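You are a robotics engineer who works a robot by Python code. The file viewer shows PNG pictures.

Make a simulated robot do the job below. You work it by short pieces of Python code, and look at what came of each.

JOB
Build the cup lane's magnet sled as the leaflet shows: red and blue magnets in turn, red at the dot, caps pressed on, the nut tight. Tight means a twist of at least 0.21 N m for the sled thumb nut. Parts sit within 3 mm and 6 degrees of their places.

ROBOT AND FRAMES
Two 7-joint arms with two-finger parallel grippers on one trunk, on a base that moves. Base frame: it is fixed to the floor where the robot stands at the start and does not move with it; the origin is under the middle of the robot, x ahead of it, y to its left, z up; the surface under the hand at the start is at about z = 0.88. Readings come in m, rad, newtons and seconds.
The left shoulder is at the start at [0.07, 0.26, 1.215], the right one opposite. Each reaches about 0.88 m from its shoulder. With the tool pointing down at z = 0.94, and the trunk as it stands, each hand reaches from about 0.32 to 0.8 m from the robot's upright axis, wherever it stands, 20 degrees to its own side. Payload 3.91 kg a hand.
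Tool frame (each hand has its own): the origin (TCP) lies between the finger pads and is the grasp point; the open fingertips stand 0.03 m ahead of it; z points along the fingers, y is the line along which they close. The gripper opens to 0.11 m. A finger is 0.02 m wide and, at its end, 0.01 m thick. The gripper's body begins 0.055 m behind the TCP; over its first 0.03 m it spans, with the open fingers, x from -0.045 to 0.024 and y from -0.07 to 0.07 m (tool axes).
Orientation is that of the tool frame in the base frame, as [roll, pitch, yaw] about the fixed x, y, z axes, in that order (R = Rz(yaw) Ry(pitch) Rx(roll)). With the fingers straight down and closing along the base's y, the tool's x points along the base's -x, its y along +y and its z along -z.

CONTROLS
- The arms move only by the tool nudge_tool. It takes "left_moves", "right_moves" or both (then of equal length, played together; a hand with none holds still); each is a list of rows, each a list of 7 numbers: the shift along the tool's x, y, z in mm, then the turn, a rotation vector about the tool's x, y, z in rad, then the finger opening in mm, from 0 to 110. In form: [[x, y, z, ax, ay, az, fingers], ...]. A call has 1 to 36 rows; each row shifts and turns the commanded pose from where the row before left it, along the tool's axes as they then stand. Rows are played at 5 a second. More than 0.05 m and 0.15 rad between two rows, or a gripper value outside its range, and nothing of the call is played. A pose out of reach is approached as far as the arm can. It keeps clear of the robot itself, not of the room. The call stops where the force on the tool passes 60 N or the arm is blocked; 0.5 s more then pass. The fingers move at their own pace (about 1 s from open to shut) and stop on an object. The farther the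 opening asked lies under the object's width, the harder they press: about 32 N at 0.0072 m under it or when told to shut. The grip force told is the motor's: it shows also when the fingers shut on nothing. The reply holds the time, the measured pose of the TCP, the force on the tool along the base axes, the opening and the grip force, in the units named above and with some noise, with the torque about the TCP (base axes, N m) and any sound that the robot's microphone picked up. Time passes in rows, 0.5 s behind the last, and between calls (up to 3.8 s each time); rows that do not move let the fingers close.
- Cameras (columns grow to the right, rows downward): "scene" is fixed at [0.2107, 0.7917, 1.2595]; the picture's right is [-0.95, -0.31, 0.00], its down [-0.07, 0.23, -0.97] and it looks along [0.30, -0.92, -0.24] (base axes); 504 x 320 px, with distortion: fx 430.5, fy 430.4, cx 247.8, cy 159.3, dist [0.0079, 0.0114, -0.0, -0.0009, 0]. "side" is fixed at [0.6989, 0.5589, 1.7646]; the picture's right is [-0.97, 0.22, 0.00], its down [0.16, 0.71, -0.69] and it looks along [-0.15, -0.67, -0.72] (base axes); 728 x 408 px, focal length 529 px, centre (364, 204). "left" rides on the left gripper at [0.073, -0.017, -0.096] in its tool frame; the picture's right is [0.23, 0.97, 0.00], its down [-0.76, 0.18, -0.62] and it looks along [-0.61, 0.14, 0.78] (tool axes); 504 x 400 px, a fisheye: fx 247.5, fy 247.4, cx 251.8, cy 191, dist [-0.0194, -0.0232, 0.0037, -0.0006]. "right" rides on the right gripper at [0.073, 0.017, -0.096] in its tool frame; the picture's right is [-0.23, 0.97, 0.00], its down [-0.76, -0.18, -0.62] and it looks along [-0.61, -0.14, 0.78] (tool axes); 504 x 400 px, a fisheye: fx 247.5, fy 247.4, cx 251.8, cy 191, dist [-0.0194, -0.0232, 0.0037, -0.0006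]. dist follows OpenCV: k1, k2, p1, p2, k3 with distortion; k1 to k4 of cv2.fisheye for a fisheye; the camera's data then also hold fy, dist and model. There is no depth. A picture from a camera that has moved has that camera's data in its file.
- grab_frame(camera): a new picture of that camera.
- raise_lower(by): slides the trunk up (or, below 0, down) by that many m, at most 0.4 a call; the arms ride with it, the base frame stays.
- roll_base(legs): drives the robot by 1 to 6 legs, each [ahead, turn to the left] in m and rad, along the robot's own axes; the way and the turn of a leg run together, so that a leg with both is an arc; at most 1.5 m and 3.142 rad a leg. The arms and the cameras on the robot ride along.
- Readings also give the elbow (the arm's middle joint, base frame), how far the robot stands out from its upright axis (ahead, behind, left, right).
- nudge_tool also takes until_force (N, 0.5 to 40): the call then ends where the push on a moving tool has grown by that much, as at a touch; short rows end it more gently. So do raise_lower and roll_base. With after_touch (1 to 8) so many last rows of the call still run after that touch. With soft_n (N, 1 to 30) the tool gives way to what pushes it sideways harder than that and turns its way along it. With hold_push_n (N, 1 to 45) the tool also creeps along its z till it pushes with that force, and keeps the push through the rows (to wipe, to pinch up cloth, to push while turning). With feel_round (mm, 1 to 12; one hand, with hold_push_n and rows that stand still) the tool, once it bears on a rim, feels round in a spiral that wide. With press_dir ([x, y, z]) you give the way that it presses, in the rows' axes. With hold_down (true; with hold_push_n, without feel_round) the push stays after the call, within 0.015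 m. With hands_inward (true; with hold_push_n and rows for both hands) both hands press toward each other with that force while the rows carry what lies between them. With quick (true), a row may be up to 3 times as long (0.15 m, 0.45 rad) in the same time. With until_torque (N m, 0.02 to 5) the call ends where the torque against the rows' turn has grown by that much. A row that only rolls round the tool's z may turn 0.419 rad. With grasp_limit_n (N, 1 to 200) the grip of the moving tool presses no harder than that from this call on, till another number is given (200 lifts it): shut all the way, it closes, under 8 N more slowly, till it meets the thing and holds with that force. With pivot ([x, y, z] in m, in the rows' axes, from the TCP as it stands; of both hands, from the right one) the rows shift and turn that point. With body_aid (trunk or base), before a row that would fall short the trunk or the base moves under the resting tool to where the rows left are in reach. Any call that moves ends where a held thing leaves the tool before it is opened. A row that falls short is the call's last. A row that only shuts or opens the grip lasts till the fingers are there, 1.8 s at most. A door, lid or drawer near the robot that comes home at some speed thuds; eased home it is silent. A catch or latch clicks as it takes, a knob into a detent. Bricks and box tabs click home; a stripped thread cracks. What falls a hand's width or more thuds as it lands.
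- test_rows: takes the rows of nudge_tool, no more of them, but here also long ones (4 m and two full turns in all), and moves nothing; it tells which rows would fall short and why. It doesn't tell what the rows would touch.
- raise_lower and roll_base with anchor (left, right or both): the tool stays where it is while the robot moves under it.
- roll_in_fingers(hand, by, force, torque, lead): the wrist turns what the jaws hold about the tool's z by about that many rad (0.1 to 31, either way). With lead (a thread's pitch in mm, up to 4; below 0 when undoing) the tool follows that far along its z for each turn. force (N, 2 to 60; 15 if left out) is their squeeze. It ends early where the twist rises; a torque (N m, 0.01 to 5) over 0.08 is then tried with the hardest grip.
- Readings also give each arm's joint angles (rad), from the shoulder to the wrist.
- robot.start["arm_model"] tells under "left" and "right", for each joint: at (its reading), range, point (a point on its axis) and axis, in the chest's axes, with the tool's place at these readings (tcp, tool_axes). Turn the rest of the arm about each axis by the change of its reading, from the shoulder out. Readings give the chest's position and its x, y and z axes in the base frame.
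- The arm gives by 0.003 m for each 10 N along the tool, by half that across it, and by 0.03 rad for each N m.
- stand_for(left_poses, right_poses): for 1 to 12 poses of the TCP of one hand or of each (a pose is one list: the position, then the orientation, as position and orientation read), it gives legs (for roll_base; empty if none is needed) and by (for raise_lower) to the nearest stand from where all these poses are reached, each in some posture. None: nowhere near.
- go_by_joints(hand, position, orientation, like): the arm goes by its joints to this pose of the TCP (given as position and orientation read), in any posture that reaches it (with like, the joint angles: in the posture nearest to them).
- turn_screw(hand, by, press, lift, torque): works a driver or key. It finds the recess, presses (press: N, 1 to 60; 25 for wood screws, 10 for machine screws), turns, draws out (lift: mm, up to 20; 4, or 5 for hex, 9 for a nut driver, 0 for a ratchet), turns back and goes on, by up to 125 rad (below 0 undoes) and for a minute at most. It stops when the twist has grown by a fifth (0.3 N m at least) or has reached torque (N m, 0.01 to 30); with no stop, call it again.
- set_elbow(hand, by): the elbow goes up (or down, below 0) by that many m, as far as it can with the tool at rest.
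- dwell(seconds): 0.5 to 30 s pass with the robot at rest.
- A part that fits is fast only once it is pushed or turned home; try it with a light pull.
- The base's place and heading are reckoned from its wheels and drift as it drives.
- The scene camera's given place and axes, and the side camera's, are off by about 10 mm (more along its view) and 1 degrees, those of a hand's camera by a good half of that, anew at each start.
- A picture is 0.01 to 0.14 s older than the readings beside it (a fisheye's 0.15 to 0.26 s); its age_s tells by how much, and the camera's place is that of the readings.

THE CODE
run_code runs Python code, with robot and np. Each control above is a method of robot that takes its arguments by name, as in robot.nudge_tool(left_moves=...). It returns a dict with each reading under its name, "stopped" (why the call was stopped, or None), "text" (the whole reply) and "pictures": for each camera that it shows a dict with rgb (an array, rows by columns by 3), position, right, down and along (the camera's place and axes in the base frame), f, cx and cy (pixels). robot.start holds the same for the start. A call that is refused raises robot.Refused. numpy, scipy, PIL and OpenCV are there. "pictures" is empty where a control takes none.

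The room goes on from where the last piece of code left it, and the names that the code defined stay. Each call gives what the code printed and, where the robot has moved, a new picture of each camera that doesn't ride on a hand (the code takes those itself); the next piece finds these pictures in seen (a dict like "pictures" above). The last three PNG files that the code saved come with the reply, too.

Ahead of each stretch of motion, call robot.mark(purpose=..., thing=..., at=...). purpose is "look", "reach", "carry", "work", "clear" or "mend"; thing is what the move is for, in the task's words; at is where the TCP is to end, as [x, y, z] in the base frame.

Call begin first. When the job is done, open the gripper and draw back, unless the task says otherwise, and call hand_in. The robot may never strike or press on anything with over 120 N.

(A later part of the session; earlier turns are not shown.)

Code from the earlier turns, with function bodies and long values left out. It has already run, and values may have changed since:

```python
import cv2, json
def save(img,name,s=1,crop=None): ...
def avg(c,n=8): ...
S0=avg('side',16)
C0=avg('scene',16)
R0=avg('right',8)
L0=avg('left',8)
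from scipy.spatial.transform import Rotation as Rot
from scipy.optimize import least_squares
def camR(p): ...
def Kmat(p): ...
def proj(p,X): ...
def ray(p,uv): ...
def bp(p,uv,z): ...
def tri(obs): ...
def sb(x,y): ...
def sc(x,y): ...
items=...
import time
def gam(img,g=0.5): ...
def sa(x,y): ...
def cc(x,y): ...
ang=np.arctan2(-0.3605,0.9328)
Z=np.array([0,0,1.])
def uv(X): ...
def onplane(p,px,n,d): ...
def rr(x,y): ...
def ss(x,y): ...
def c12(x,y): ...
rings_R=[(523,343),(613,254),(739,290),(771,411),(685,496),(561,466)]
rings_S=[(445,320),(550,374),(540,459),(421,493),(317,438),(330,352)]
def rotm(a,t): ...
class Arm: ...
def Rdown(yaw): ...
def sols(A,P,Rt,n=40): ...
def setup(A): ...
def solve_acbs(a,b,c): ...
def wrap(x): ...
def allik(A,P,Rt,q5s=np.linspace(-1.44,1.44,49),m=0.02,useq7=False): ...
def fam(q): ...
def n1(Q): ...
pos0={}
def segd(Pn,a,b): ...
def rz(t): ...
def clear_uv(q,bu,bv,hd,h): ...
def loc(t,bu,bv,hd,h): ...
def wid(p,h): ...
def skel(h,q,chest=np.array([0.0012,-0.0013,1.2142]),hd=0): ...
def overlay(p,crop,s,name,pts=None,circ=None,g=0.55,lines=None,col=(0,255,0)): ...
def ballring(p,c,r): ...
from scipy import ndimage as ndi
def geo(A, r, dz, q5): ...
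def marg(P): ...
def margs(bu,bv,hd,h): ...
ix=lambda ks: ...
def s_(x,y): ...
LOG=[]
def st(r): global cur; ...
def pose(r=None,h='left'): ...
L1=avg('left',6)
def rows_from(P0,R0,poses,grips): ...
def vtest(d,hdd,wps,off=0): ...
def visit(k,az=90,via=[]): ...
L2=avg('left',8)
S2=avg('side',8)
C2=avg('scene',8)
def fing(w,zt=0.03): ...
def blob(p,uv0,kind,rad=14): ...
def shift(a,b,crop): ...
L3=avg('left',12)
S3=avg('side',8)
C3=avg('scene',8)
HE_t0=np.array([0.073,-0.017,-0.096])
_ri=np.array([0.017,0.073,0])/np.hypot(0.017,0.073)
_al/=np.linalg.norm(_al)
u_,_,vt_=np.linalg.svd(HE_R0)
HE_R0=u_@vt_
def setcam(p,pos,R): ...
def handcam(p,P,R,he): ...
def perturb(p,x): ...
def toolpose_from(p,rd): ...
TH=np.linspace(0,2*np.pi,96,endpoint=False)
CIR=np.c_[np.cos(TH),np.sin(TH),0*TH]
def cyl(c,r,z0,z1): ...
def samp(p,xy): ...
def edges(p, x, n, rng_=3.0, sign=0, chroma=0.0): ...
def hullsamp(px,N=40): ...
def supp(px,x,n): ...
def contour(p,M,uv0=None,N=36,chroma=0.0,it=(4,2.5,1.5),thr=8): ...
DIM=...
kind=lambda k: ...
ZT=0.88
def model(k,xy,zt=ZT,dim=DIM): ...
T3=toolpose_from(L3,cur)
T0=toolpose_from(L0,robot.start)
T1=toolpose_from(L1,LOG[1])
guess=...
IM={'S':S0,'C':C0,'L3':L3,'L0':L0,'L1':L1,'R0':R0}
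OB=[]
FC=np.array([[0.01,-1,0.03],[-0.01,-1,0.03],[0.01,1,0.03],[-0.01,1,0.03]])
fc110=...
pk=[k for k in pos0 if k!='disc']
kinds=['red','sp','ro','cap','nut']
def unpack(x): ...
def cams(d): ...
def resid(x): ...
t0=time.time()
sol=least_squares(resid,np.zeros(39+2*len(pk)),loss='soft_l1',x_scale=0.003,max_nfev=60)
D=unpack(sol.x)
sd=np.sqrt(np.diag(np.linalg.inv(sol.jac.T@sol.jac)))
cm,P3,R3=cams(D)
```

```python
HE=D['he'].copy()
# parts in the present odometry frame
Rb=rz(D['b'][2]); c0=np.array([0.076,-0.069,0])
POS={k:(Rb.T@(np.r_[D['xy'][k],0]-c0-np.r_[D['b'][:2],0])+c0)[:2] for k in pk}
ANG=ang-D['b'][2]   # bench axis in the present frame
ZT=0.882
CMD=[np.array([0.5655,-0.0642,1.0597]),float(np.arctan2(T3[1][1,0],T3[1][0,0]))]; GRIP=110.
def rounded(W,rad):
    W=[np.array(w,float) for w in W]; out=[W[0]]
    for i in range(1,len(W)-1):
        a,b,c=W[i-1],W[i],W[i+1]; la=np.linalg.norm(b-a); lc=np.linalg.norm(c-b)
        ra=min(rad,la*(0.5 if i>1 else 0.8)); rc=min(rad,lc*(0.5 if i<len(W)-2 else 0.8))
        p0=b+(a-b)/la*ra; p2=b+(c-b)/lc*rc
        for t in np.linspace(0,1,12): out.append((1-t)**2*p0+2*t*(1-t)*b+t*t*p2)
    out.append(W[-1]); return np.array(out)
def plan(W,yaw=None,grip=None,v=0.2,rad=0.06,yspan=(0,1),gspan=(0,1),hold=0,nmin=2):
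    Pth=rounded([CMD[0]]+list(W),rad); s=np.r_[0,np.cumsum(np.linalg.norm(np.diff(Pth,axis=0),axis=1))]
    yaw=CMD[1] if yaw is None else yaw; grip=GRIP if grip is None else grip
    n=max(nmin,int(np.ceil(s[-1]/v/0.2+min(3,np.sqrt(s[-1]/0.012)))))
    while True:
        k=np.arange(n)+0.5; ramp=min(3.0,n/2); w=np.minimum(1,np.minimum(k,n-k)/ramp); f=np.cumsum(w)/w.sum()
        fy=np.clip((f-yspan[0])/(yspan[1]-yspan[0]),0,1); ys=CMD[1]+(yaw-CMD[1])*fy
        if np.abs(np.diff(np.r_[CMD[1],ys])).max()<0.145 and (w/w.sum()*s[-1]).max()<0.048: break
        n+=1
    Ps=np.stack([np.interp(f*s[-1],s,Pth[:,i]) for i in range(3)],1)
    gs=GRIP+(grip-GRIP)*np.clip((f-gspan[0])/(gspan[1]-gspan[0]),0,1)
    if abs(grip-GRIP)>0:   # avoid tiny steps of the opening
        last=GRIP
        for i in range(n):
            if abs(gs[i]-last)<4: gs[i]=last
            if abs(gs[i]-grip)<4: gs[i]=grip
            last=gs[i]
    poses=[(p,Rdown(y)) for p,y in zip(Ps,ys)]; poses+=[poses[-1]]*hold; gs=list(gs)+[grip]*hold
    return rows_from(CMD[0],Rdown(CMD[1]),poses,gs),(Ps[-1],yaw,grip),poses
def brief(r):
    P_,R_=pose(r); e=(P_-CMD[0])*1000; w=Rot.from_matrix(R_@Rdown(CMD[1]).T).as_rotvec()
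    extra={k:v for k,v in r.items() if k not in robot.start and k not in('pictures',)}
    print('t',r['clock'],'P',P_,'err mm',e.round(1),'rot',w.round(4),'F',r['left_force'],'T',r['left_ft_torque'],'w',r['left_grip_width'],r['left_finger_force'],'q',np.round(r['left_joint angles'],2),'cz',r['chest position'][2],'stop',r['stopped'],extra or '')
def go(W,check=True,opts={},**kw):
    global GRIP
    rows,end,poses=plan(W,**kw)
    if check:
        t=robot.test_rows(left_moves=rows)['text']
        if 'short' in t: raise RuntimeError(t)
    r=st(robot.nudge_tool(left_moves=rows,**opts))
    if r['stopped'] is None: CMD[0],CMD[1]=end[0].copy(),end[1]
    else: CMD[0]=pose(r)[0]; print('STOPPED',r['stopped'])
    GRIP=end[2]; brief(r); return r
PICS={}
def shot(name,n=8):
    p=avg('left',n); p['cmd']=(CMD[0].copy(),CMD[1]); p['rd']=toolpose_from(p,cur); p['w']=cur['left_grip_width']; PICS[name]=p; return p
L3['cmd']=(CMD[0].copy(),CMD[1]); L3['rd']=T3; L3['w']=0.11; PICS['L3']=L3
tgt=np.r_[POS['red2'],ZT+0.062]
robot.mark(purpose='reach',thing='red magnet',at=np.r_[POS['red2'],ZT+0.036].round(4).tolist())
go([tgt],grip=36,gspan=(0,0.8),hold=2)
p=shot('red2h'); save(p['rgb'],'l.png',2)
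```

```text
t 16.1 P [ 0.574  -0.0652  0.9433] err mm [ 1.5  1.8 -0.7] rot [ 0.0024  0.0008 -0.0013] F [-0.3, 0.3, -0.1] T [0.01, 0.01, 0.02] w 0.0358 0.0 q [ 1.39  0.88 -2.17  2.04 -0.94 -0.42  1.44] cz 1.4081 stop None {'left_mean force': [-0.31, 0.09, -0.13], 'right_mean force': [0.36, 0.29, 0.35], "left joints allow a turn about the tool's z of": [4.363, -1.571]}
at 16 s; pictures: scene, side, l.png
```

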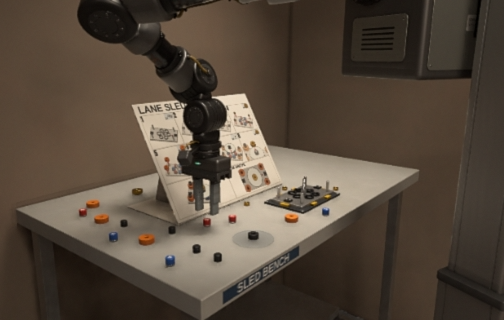

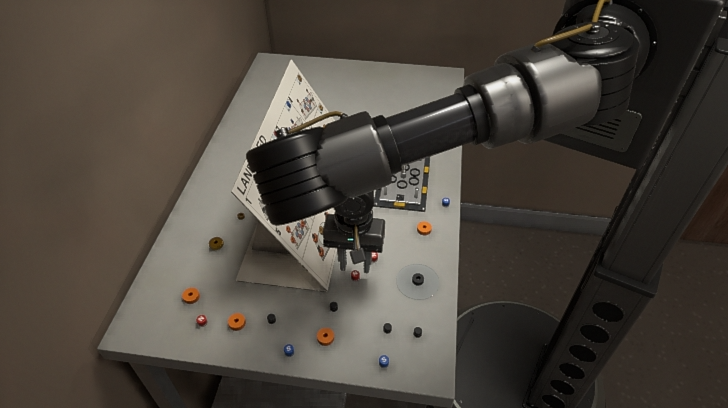

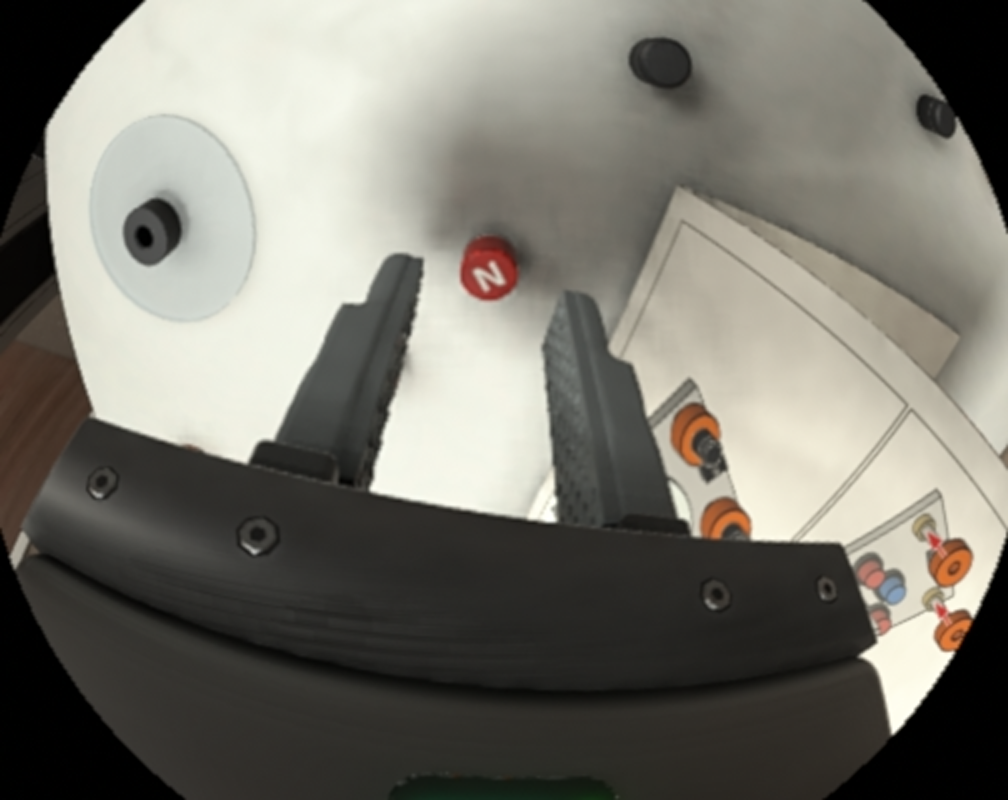

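```python
I3=np.eye(3); O3=np.zeros(3)
def fin_pts(w,g,hw=0.01):
    segs=[]
    for s in (-1,1):
        y=s*(w/2+g)
        segs.append((np.array([-0.7*hw,y,0.03]),np.array([0.7*hw,y,0.03]),8))
        segs.append((np.array([-hw,y,-0.005]),np.array([-hw,y,0.026]),12))
        segs.append((np.array([hw,y+s*0.001,0.03]),np.array([hw,y+s*0.005,0.03]),5))
    X=np.concatenate([np.linspace(a,b,n) for a,b,n in segs]); T=np.concatenate([np.tile((b-a)/np.linalg.norm(b-a),(n,1)) for a,b,n in segs]); return X,T
def curve_meas(cam,X,T,rg=2.0,sign=0,thr=6,chroma=0):
    x=proj(cam,X); t=proj(cam,X+T*1e-4)-x; t/=np.linalg.norm(t,axis=1)[:,None]; n=np.c_[t[:,1],-t[:,0]]
    e,s=edges(cam,x,n,rg,sign,chroma); ok=(s>thr)&(x[:,0]>3)&(x[:,0]<500)&(x[:,1]>3)&(x[:,1]<396)
    return e,n,ok
FOB=[]
for nm in ['L3','red2h']:
    p=PICS[nm]; w={'L3':0.11,'red2h':0.036}[nm]
    FOB.append((nm,w,*curve_meas(handcam(p,O3,I3,HE),*fin_pts(w,0.001),rg=2.5)))
DIM.update({k:list(v) for k,v in D['dim'].items()}); DIM['disc']=[0.041,0.002]; DIM['hub']=[0.0105,0.013]
POS['disc']=bp(handcam(L3,L3['cmd'][0],Rdown(L3['cmd'][1]),HE),(146.5,73.5),ZT)[0,:2]; POS['hub']=POS['disc']
def camof(p,he=None): return handcam(p,p['cmd'][0],Rdown(p['cmd'][1]),HE if he is None else he)
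OB=[]
for nm,ks in [('L3',['red2','red1','cap3','cap4','disc','hub']),('red2h',['red2','cap3','cap4','disc','hub'])]:
    for k in ks:
        c=contour(camof(PICS[nm]),model(k,POS[k],ZT,DIM),N=40,chroma=0.7 if kind(k)=='red' else 0,it=(5,2.5,1.5),thr=3)
        OB.append((nm,k,*c))
ks=['red2','red1','cap3','cap4','disc']; kd=['red','cap','disc','hub']
def unp(x):
    d={'he':x[:6],'g':x[6],'hw':0.01+x[7],'zt':ZT+x[8],'dp':x[9:15]}
    d['dim']={k:np.array(DIM[k])+x[15+2*i:17+2*i] for i,k in enumerate(kd)}
    d['xy']={k:POS[k]+x[23+2*i:25+2*i] for i,k in enumerate(ks)}; d['xy']['hub']=d['xy']['disc']; return d
def cams2(d):
    p=PICS['red2h']
    return {'L3':camof(L3,d['he']),'red2h':handcam(p,p['cmd'][0]+d['dp'][:3],Rot.from_rotvec(d['dp'][3:]).as_matrix()@Rdown(p['cmd'][1]),d['he'])}
def resid(x):
    d=unp(x); cm=cams2(d); out=[]
    for nm,k,e,n in OB: out.append(supp(proj(cm[nm],model(k,d['xy'][k],d['zt'],d['dim'])),e,n)/0.6)
    c=handcam(L3,O3,I3,d['he'])
    for nm,w,e,n,ok in FOB: out.append((((proj(c,fin_pts(w,d['g'],d['hw'])[0])-e)*n).sum(1)/0.5)[ok])
    out+=[x[:3]/0.008,x[3:6]/0.01,[x[6]/0.001,x[7]/0.0003,x[8]/0.01],x[9:12]/0.0007,x[12:15]/0.002,x[15:23]/0.002]
    return np.concatenate(out)
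x0=np.zeros(33); x0[:6]=HE
sol=least_squares(resid,x0,loss='soft_l1',x_scale=0.003); D2=unp(sol.x); sd=np.sqrt(np.diag(np.linalg.inv(sol.jac.T@sol.jac)))
print(np.sqrt(np.mean(sol.fun**2)),D2,sd[:15])
cm=cams2(D2); p=PICS['red2h']; Rr=Rdown(CMD[1])
print('red2 rel',Rr.T@(np.r_[D2['xy']['red2'],D2['zt']]-CMD[0]-D2['dp'][:3]), 'rd',p['rd'][0]-CMD[0])
overlay(handcam(p,O3,I3,D2['he']),(160,100,340,260),6,'a.png',lines=fing(0.036+2*D2['g']),g=0.6)
overlay(cm['red2h'],(30,10,370,200),4,'b.png',lines=[L for k in ks+['hub'] for L in np.split(model(k,D2['xy'][k],D2['zt'],D2['dim']),2)],g=0.7)
overlay(handcam(L3,O3,I3,D2['he']),(60,100,420,280),4,'c.png',lines=fing(0.11+2*D2['g']),g=0.6);
```

```text
0.48017388891020263 {'he': array([-0.0074,  0.0055,  0.0095, -0.0014, -0.0069, -0.0188]), 'g': np.float64(0.0003913526488199487), 'hw': np.float64(0.009594340131640398), 'zt': np.float64(0.8802313737107074), 'dp': array([ 0.001 ,  0.001 ,  0.0001,  0.0005,  0.0013, -0.0016]), 'dim': {'red': array([0.0087, 0.0121]), 'cap': array([0.0077, 0.0118]), 'disc': array([ 0.0445, -0.0017]), 'hub': array([0.0114, 0.0114])}, 'xy': {'red2': array([ 0.573 , -0.0683]), 'red1': array([ 0.5243, -0.1059]), 'cap3': array([ 0.6304, -0.006 ]), 'cap4': array([ 0.7515, -0.0075]), 'disc': array([ 0.4513, -0.0284]), 'hub': array([ 0.4513, -0.0284])}} [0.0005 0.0004 0.0004 0.0022 0.0042 0.0017 0.0001 0.0001 0.0017 0.0004 0.0005 0.0007 0.002  0.0015 0.0008]
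red2 rel [-0.0023  0.0003  0.0639] rd [ 0.0015  0.0012 -0.0004]
at 16 s; pictures: a.png, b.png, c.png
```

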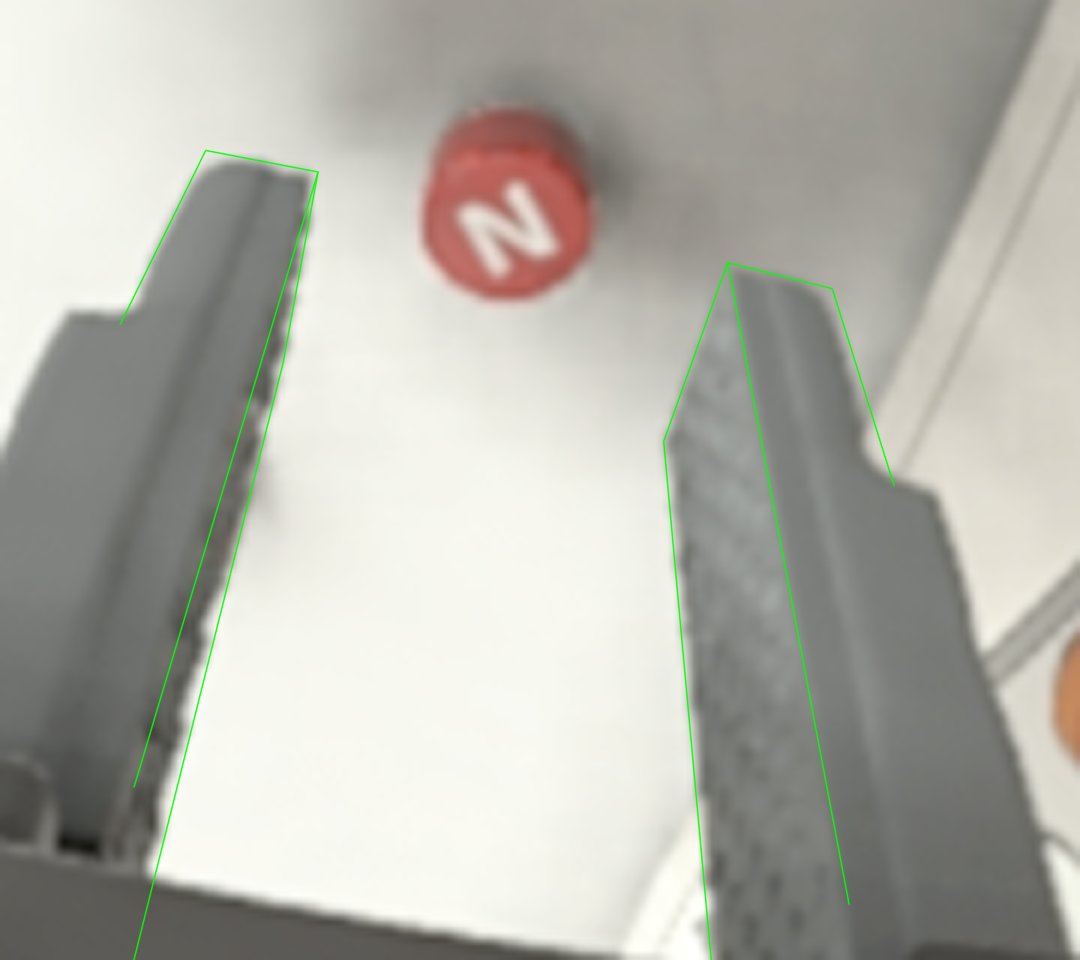

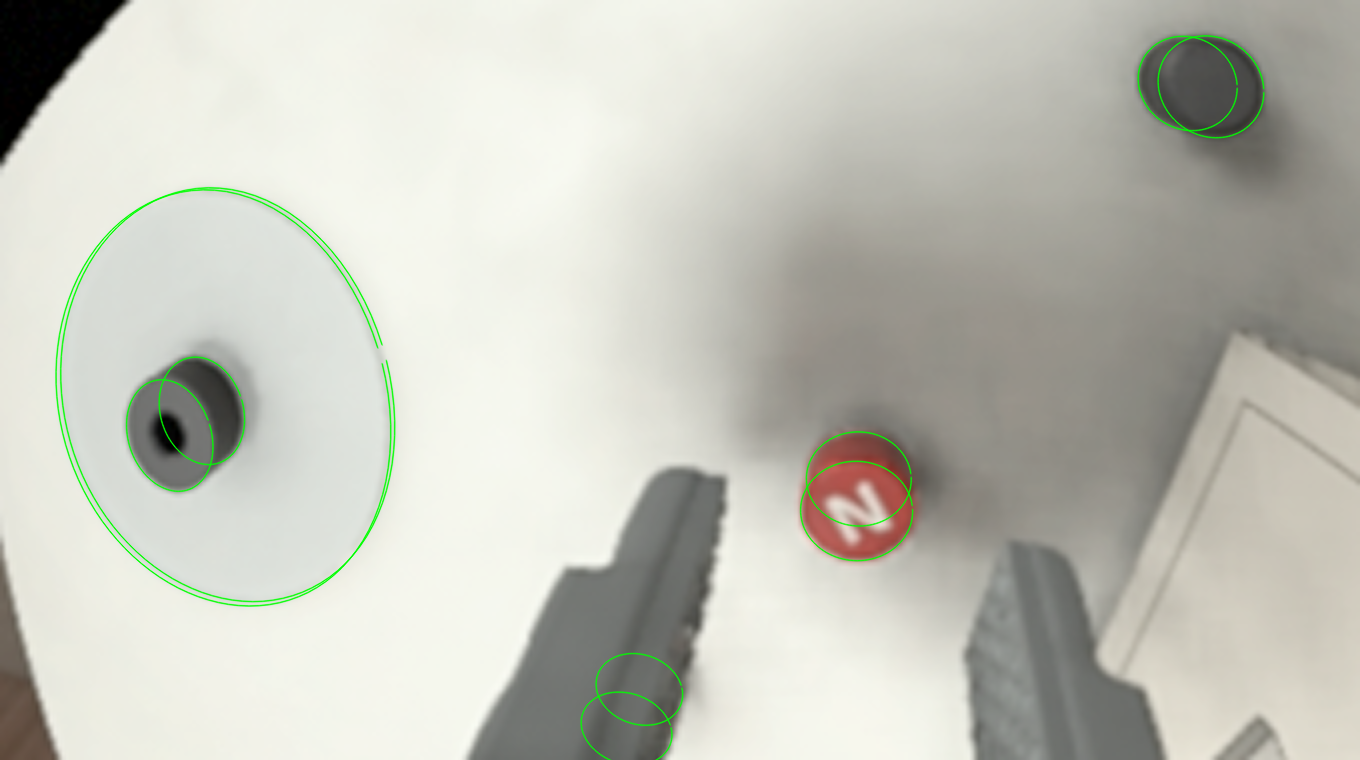

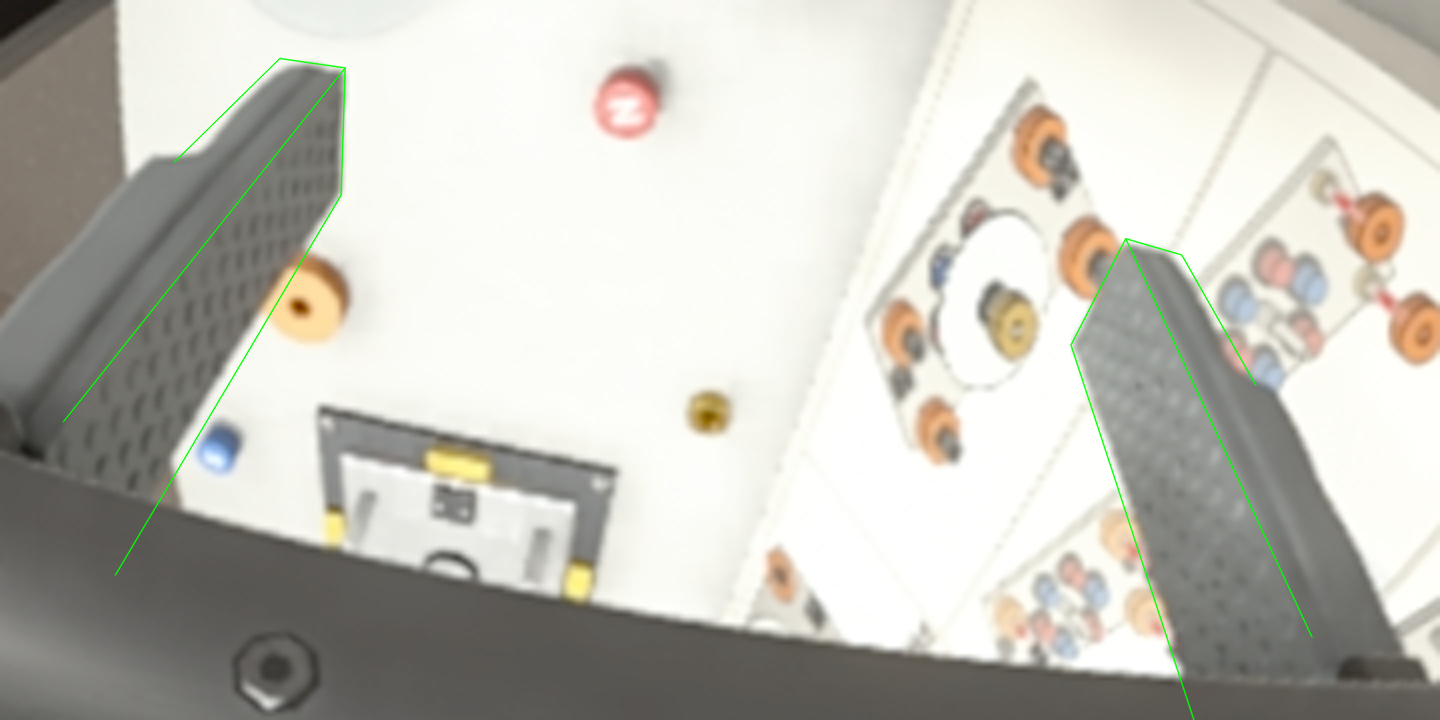

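```python
HE=D2['he'].copy(); ZT=0.881
for k in ks: POS[k]=D2['xy'][k]
def grasp(W,close,**kw):
    global GRIP
    rows,end,poses=plan(W,**kw); rows+=[[0,0,0,0,0,0,float(close)]]
    t=robot.test_rows(left_moves=rows)['text']
    if 'short' in t: raise RuntimeError(t)
    r=st(robot.nudge_tool(left_moves=rows))
    if r['stopped'] is None: CMD[0],CMD[1]=end[0].copy(),end[1]
    else: CMD[0]=pose(r)[0]; print('STOPPED',r['stopped'])
    GRIP=float(close); brief(r); return r
t=CMD[0]+Rdown(CMD[1])@np.array([-0.0020,0.0003,0]); t[2]=ZT+0.0355
grasp([t],10,grip=28,v=0.06)
p=shot('red2g'); overlay(handcam(p,O3,I3,HE),(160,100,340,260),6,'a.png',lines=fing(cur['left_grip_width']+0.0008),g=0.6); print(cur['text'])
```

```text
t 18.0 P [ 0.5734 -0.0682  0.9163] err mm [ 1.3  0.7 -0.2] rot [0.0024 0.0008 0.0007] F [0.0, -0.2, 0.7] T [-0.02, -0.02, 0.01] w 0.0166 21.8 q [ 1.32  0.85 -2.16  1.96 -0.88 -0.43  1.39] cz 1.4081 stop None {"left joints allow a turn about the tool's z of": [4.363, -1.571]}
clock: 18.0
left_position: [0.5734, -0.0682, 0.9163]
left_orientation: [-3.14, -0.002, 1.198]
left_force: [0.0, -0.2, 0.7]
left_ft_torque: [-0.02, -0.02, 0.01]
left_grip_width: 0.0166
left_finger_force: 21.8
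left_joint angles: [1.321, 0.85, -2.161, 1.963, -0.885, -0.428, 1.389]
left_elbow: [0.6726, 0.0937, 1.3218]
right_position: [0.0701, -0.6548, 1.3305]
right_orientation: [3.141, 0.001, 2.388]
right_force: [0.9, -0.2, 0.8]
right_ft_torque: [0.02, 0.0, 0.01]
right_grip_width: 0.11
right_finger_force: 0.0
right_joint angles: [-0.311, 2.311, 0.393, 2.126, -1.145, 0.569, 2.519]
right_elbow: [-0.159, -0.5777, 1.6506]
left joints allow a turn about the tool's z of: [4.363, -1.571]
trunk travel left (down, up): [-0.917, 0.023]
robot x, y, heading: [0.0763, -0.0687, -0.75]
stands out: [0.459, 0.284, 0.608, 0.615]
chest position: [0.0732, -0.0695, 1.4081]
chest axes: [[0.7304, -0.683, -0.0001], [0.683, 0.7304, 0.0], [0.0001, -0.0001, 1.0]]
at 18 s; pictures: scene, side, a.png
```

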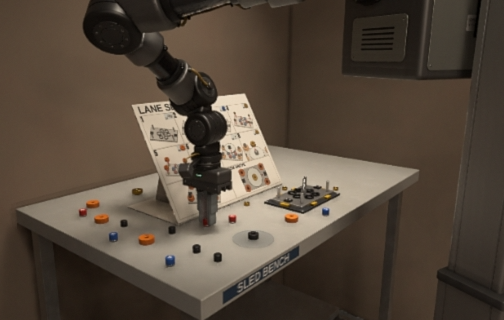

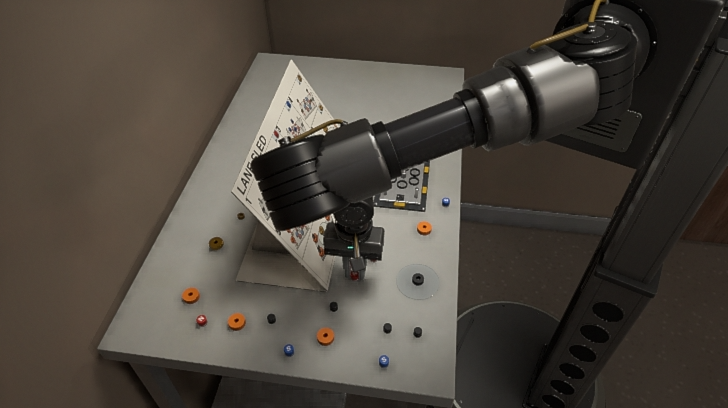

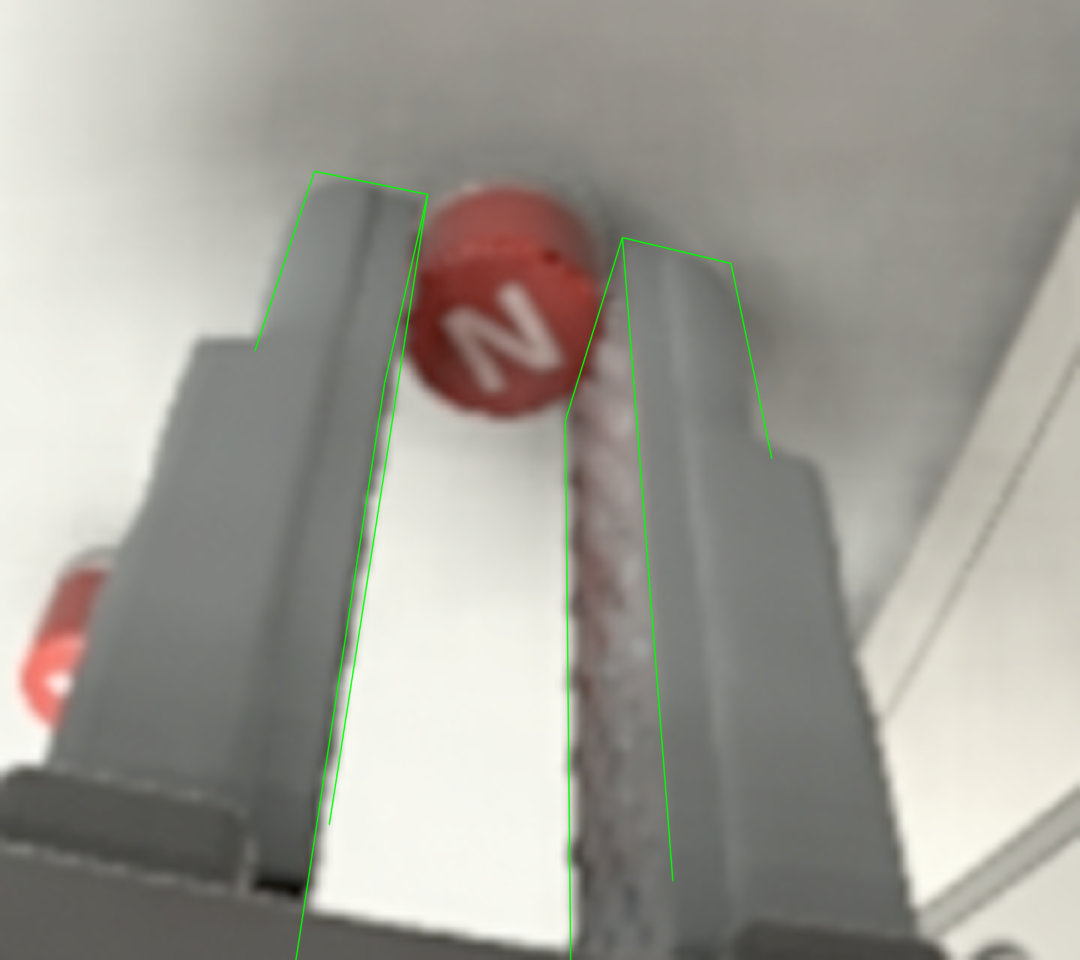

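```python
cR=perturb(R0,D['R']); cS=perturb(S0,D['S']); cC=perturb(C0,D['C'])
def tonow(X): return Rb.T@(X-c0-np.r_[D['b'][:2],0])+c0
X=np.array([tri([(cR,rr(*a)),(cS,ss(*b))]) for a,b in zip(rings_R,rings_S)]); print(X, D['zt'])
print('stud top',tri([(cR,rr(708,407)),(cS,ss(445,285)),(cC,c12(600,145))]),'pin top',tri([(cR,rr(975,332)),(cS,ss(570,540)),(cC,c12(566,345))]),'pin foot',tri([(cR,rr(932,322)),(cS,ss(561,615)),(cC,c12(562,458))]))
Xn=np.array([tonow(x) for x in X]); SC=Xn.mean(0); SA=np.arctan2(*(Xn[3]-Xn[0])[[1,0]])-np.pi/2; print(SC,np.degrees(SA),np.degrees(ANG))
robot.mark(purpose='carry',thing='red magnet',at=[float(Xn[0,0]),float(Xn[0,1]),0.927])
go([CMD[0]+[0,0,0.078],np.r_[Xn[0,:2],0.995]],rad=0.06,hold=2)
p=shot('s1'); save(p['rgb'],'l.png',2)
```

```text
[[ 0.3883 -0.3404  0.8998]
 [ 0.3693 -0.3163  0.8995]
 [ 0.3802 -0.2878  0.8999]
 [ 0.4106 -0.2833  0.8996]
 [ 0.4296 -0.307   0.8997]
 [ 0.4186 -0.3359  0.8995]] 0.8832981959257123
stud top [ 0.3985 -0.3113  0.9421] pin top [ 0.3895 -0.238   0.922 ] pin foot [ 0.3902 -0.2375  0.8978]
[ 0.3953 -0.3192  0.8997] -22.07899041939269 -21.873847085771832
t 21.1 P [ 0.3854 -0.3471  0.994 ] err mm [ 1.6  0.5 -1. ] rot [-0.0015 -0.0011  0.0007] F [0.5, -0.2, 0.4] T [-0.01, -0.02, 0.0] w 0.0166 21.2 q [ 1.45 -0.02 -1.97  1.7  -1.19 -0.17  2.09] cz 1.408 stop None {'left_mean force': [-0.24, -0.29, -0.69], 'right_mean force': [0.16, 0.03, 0.04], "left joints allow a turn about the tool's z of": [5.236, -0.873]}
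at 21 s; pictures: scene, side, l.png
```

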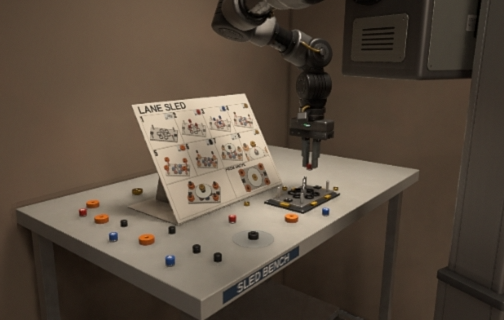

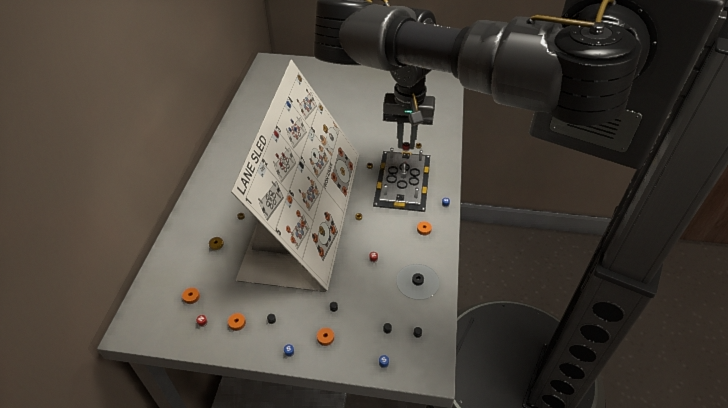

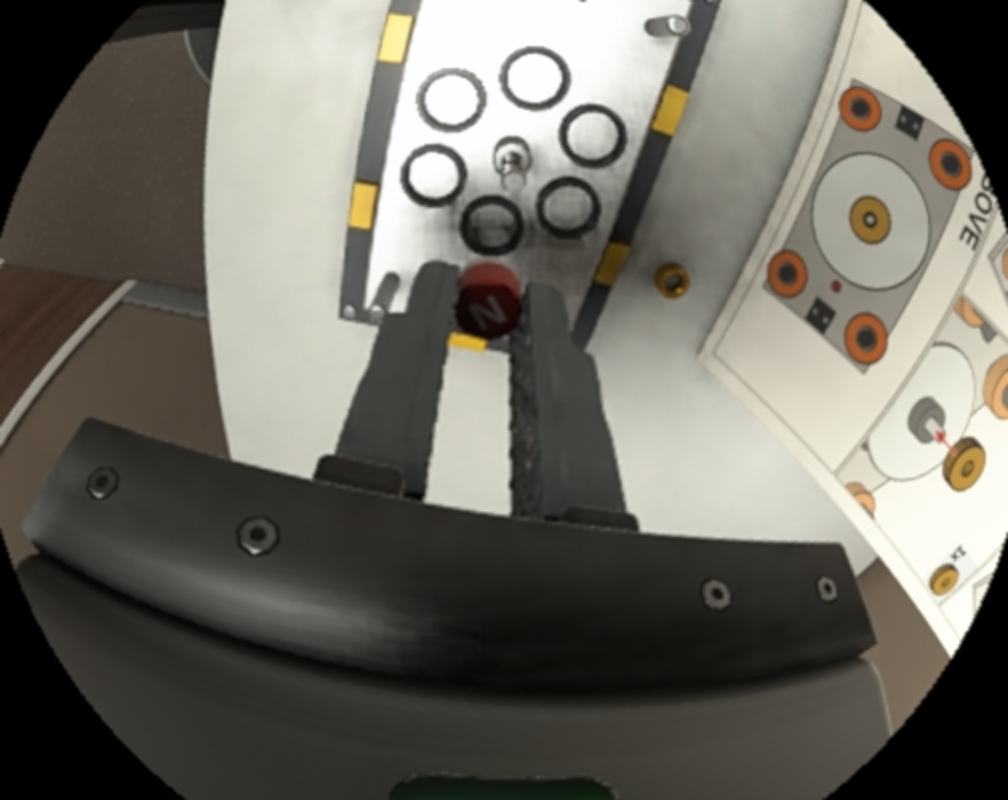

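```python
save(gam(p['rgb'],0.8),'a.png',6,(160,0,370,185))
cam=camof(p)
rc=np.array([(492,225),(434,175),(451,99),(534,78),(593,135),(568,207)])/2-0.25
for z in [0.892,0.896,0.90]:
    X=bp(cam,rc,z); print(z,X.mean(0),np.linalg.norm(X-X.mean(0),axis=1))
print(p['rd'][0]-CMD[0])
```

```text
0.892 [ 0.3949 -0.3231  0.892 ] [0.0314 0.0314 0.0317 0.0313 0.0317 0.0315]
0.896 [ 0.3949 -0.3222  0.896 ] [0.0307 0.0308 0.031  0.0306 0.0311 0.0308]
0.9 [ 0.395  -0.3214  0.9   ] [0.0301 0.0301 0.0303 0.03   0.0304 0.0301]
[ 0.0012 -0.0001 -0.0007]
at 21 s; pictures: a.png
```

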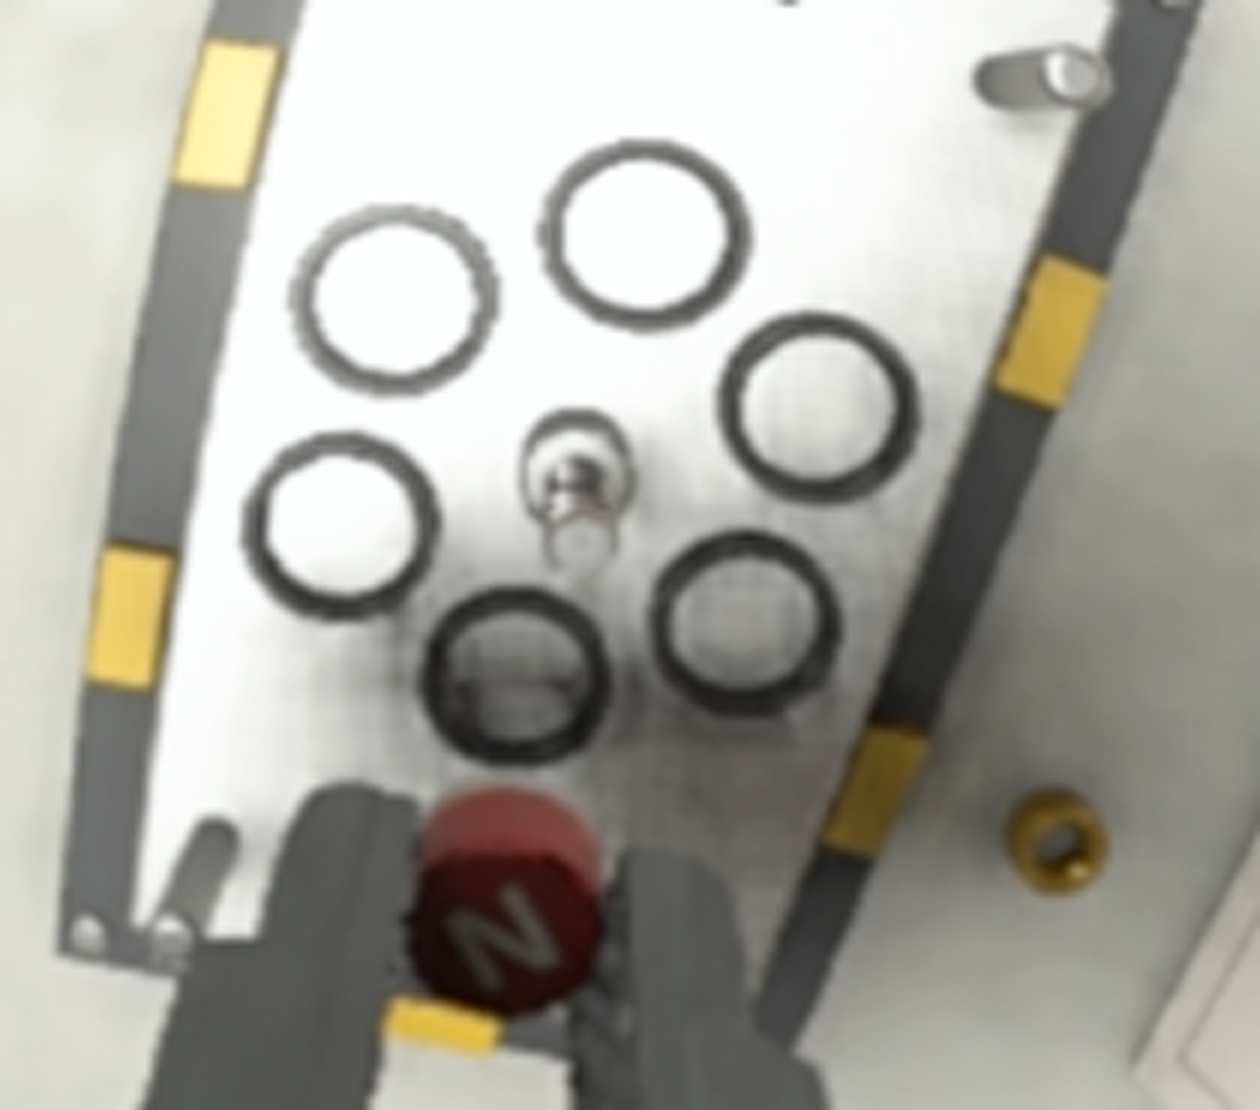

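```python
SD=dict(Rp=0.0305,ro=0.0123,ri=0.0095,hr=0.0035,a=0.0355,b=0.0655,rp=0.003,hp=0.024,pa=0.0465,pb=0.083)
SDK=list(SD)
PA=np.radians([-90,-30,30,90,150,210]); PINS=[(-1,-1),(-1,1),(1,1),(1,-1)]
SL=np.array([0.3950,-0.3218,0.8945,np.radians(-22.0)])   # centre on plate top, yaw
def s2w(X,sl): return X@rz(sl[3]).T+sl[:3]
def w2s(X,sl): return (X-sl[:3])@rz(sl[3])
def lin(**k): 
    M=np.zeros((3,len(SDK)))
    for n,v in k.items(): M[:,SDK.index(n)]=v
    return M
def dvec(sd): return np.array([sd[k] for k in SDK])
def box(x,y,z): return np.array([[a,b,c] for a in x for b in y for c in z])
def toolmask(w,held=None,grow=3):
    cam=handcam(L3,O3,I3,HE); m=np.zeros((400,504),np.uint8)
    Bs=[]
    for s in (-1,1):
        Bs+=[box((-0.011,0.011),(s*w/2,s*(w/2+0.011)),(0.0,0.031)),box((-0.013,0.013),(s*w/2,s*(w/2+0.017)),(-0.02,0.003)),box((-0.014,0.014),(s*w/2,s*(w/2+0.022)),(-0.05,-0.02))]
    if held is not None: Bs.append(held)
    for B in Bs: cv2.fillConvexPoly(m,cv2.convexHull(np.round(proj(cam,B)).astype(np.int32)),1)
    cv2.fillPoly(m,[np.array([[0,215],[45,205],[130,230],[260,256],[425,268],[503,268],[503,399],[0,399]])],1)
    yy,xx=np.mgrid[:400,:504]; m[np.hypot(xx-251.8,yy-191)>248]=1
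    return ndi.binary_dilation(m,iterations=grow)
PLACED=[]   # (x,y in sled frame, r, z0, z1)
def sled_meas(cam,sl,sd,mask,rg=2.0,use=('ring','plate','pin'),thr=7):
    cs=w2s(cam['position'],sl); Ms=[];Ts=[];Ns=[];tags=[]; dv=dvec(sd)
    if 'ring' in use:
      for i,pa in enumerate(PA):
        e=np.array([np.cos(pa),np.sin(pa),0])
        for th in np.linspace(0,2*np.pi,24,endpoint=False):
            n=np.array([np.cos(th),np.sin(th),0]); T=np.cross(Z,n); far=n@(e*sd['Rp']-cs)>0
            Ms.append(lin(Rp=e,ro=n,hr=Z*far)); Ts.append(T); Ns.append(n); tags.append('ro%d'%i)
            Ms.append(lin(Rp=e,ri=n,hr=Z*(not far))); Ts.append(T); Ns.append(-n); tags.append('ri%d'%i)
    if 'plate' in use:
      for s in (-1,1):
        for t in [-0.9,-0.8,-0.7,-0.2,-0.1,0,0.1,0.2,0.7,0.8,0.9]:
            Ms.append(lin(pa=[s,0,0],pb=[0,t,0])); Ts.append(np.array([0,1.,0])); Ns.append(np.array([-s,0,0.])); tags.append('pl')
        for t in [-0.85,-0.7,-0.55,-0.4,0.4,0.55,0.7,0.85]:
            Ms.append(lin(pb=[0,s,0],pa=[t,0,0])); Ts.append(np.array([1.,0,0])); Ns.append(np.array([0,-s,0.])); tags.append('pl')
    if 'pin' in use:
      for i,(a,b) in enumerate(PINS):
        c=np.array([a*sd['a'],b*sd['b'],0]); d=cs-c; az=np.arctan2(d[1],d[0])
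        if i in COVER: continue
        for s in (-1,1):
            n=np.array([np.cos(az+s*np.pi/2),np.sin(az+s*np.pi/2),0])
            for f in np.linspace(0.05,0.6,6):
                Ms.append(lin(a=[a,0,0],b=[0,b,0],rp=n,hp=Z*f)); Ts.append(Z); Ns.append(n); tags.append('pin%d'%i)
        for th in az+np.radians([-60,-40,-20,0,20,40,60]):
            n=np.array([np.cos(th),np.sin(th),0]); Ms.append(lin(a=[a,0,0],b=[0,b,0],rp=n)); Ts.append(np.cross(Z,n)); Ns.append(n); tags.append('pin%d'%i)
    Ms=np.array(Ms); Ts=np.array(Ts); Ns=np.array(Ns); tags=np.array(tags)
    Xs=Ms@dv; x=proj(cam,s2w(Xs,sl)); t=proj(cam,s2w(Xs+1e-4*Ts,sl))-x; t/=np.linalg.norm(t,axis=1)[:,None]; n=np.c_[t[:,1],-t[:,0]]
    n*=np.sign(((proj(cam,s2w(Xs+1e-4*Ns,sl))-x)*n).sum(1))[:,None]
    m=np.zeros((400,504),np.uint8)
    for (px,py,r,z0,z1) in [(0,0,0.007,0,0.016),(0,0,0.0042,0,0.046)]+PLACED:
        cv2.fillConvexPoly(m,cv2.convexHull(np.round(proj(cam,s2w(cyl((px,py),r,z0,z1),sl))).astype(np.int32)),1)
    m=ndi.binary_dilation(m,iterations=2)|mask
    ok=(x[:,0]>4)&(x[:,0]<499)&(x[:,1]>4)&(x[:,1]<395); xi=np.clip(np.round(x).astype(int),0,[503,399]); ok&=~m[xi[:,1],xi[:,0]]
    e,s=edges(cam,x[ok],n[ok],rg,sign=1); k=s>thr
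    return Ms[ok][k],e[k],n[ok][k],tags[ok][k]
COVER=set()
def sled_res(cam,sl,sd,ms): return ((proj(cam,s2w(ms[0]@dvec(sd),sl))-ms[1])*ms[2]).sum(1)
def heldcyl(c,r,z0,z1): return cyl(c,r,z0,z1)
p=PICS['s1']; p['mask']=toolmask(0.0166,cyl((0,0),0.009,0.018,0.037))
sl=SL.copy(); sd=dict(SD)
for rg in [3,2,1.5]:
    ms=sled_meas(camof(p),sl,sd,p['mask'],rg)
    f=lambda x:np.r_[sled_res(camof(p),np.r_[x[0],x[1],SL[2],x[2]],dict(zip(SDK,x[3:])),ms)/0.4,(x[3:]-dvec(SD))/0.001]
    s=least_squares(f,np.r_[sl[[0,1,3]],dvec(sd)],loss='soft_l1',x_scale=0.001); sl=np.r_[s.x[0],s.x[1],SL[2],s.x[2]]; sd=dict(zip(SDK,s.x[3:]))
print(sl,{k:round(v*1000,2) for k,v in sd.items()})
r_=sled_res(camof(p),sl,sd,ms); print({t:(int((ms[3]==t).sum()),round(float(np.median(r_[ms[3]==t])),2),round(float(r_[ms[3]==t].std()),2)) for t in sorted(set(ms[3]))})
def sled_lines(sl,sd):
    Ls=[]; cl=lambda c,r,z:np.r_[c+r*CIR,[c+r*CIR[0]]]+Z*z
    for pa in PA:
        c=sd['Rp']*np.array([np.cos(pa),np.sin(pa),0]); Ls+=[cl(c,sd['ri'],sd['hr']),cl(c,sd['ro'],sd['hr'])]
    for a,b in PINS:
        c=np.array([a*sd['a'],b*sd['b'],0]); Ls+=[cl(c,sd['rp'],0),cl(c,sd['rp'],sd['hp'])]
    Ls+=[cl(O3,0.0065,0),cl(O3,0.0065,0.016),cl(O3,0.0038,0.043)]
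    return [s2w(L,sl) for L in Ls]
overlay(camof(p),(160,0,370,185),6,'a.png',lines=sled_lines(sl,sd),g=0.8);
# held magnet: top circle and bottom rim
def fit_held(p,r,zb,zt,x0=0.0,free=(1,1,0,0,1),top=None,bot=None,chroma=0,thr=4):
    cam=handcam(p,O3,I3,HE); cs=cam['position']; az=np.arctan2(cs[1],cs[0]); v0=np.array([x0,0,r,zb,zt]); v=v0.copy(); free=np.array(free,bool)
    top=np.radians(np.arange(-50,51,5))+az+np.pi if top is None else np.radians(top)+az
    bot=np.radians(np.arange(-55,56,5))+az if bot is None else np.radians(bot)+az
    th=np.r_[top,bot]; N=np.c_[np.cos(th),np.sin(th),0*th]; ist=np.r_[np.ones(len(top)),np.zeros(len(bot))]
    Xf=lambda v:np.array([v[0],v[1],0])+v[2]*N+Z*(ist*v[4]+(1-ist)*v[3])[:,None]
    for rg in [3,2,1.5]:
        e,n,ok=curve_meas(cam,Xf(v),np.cross(Z,N),rg,thr=thr,chroma=chroma)
        def f(y):
            w=v0.copy(); w[free]=y; return np.r_[(((proj(cam,Xf(w))-e)*n).sum(1)/0.3)[ok],(y-v0[free])/0.003]
        s=least_squares(f,v[free],loss='soft_l1',x_scale=0.001); v[free]=s.x
    return v,float(np.std(s.fun[:-free.sum()])*0.3),int(ok.sum())
v,rms,n=fit_held(p,0.0085,0.0355,0.0205,top=np.r_[np.arange(-70,71,7),np.arange(130,231,7)],bot=np.arange(-40,41,5),free=(1,1,1,0,1)); print(v*1000,rms,n)
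overlay(handcam(p,O3,I3,HE),(215,120,280,180),14,'b.png',lines=np.split(cyl(v[:2],v[2],v[3],v[4]),2),g=0.6);
```

```text
[ 0.3948 -0.3223  0.8945 -0.3823] {'Rp': np.float64(30.85), 'ro': np.float64(12.54), 'ri': np.float64(9.76), 'hr': np.float64(3.91), 'a': np.float64(35.82), 'b': np.float64(65.62), 'rp': np.float64(3.91), 'hp': np.float64(24.0), 'pa': np.float64(46.57), 'pb': np.float64(83.0)}
{np.str_('pin0'): (10, -0.01, 0.14), np.str_('pin2'): (19, 0.03, 0.11), np.str_('pl'): (17, 0.02, 0.3), np.str_('ri0'): (23, -0.01, 0.4), np.str_('ri1'): (24, -0.01, 0.09), np.str_('ri2'): (24, 0.0, 0.12), np.str_('ri3'): (24, -0.0, 0.14), np.str_('ri4'): (24, 0.03, 0.2), np.str_('ri5'): (24, -0.01, 0.17), np.str_('ro0'): (21, -0.08, 0.18), np.str_('ro1'): (24, -0.04, 0.18), np.str_('ro2'): (24, -0.06, 0.09), np.str_('ro3'): (24, 0.08, 0.17), np.str_('ro4'): (24, 0.09, 0.19), np.str_('ro5'): (24, 0.01, 0.17)}
[ 0.6751 -0.0281  9.2593 35.5    19.5156] 0.4453547570879656 31
at 21 s; pictures: a.png, b.png
```

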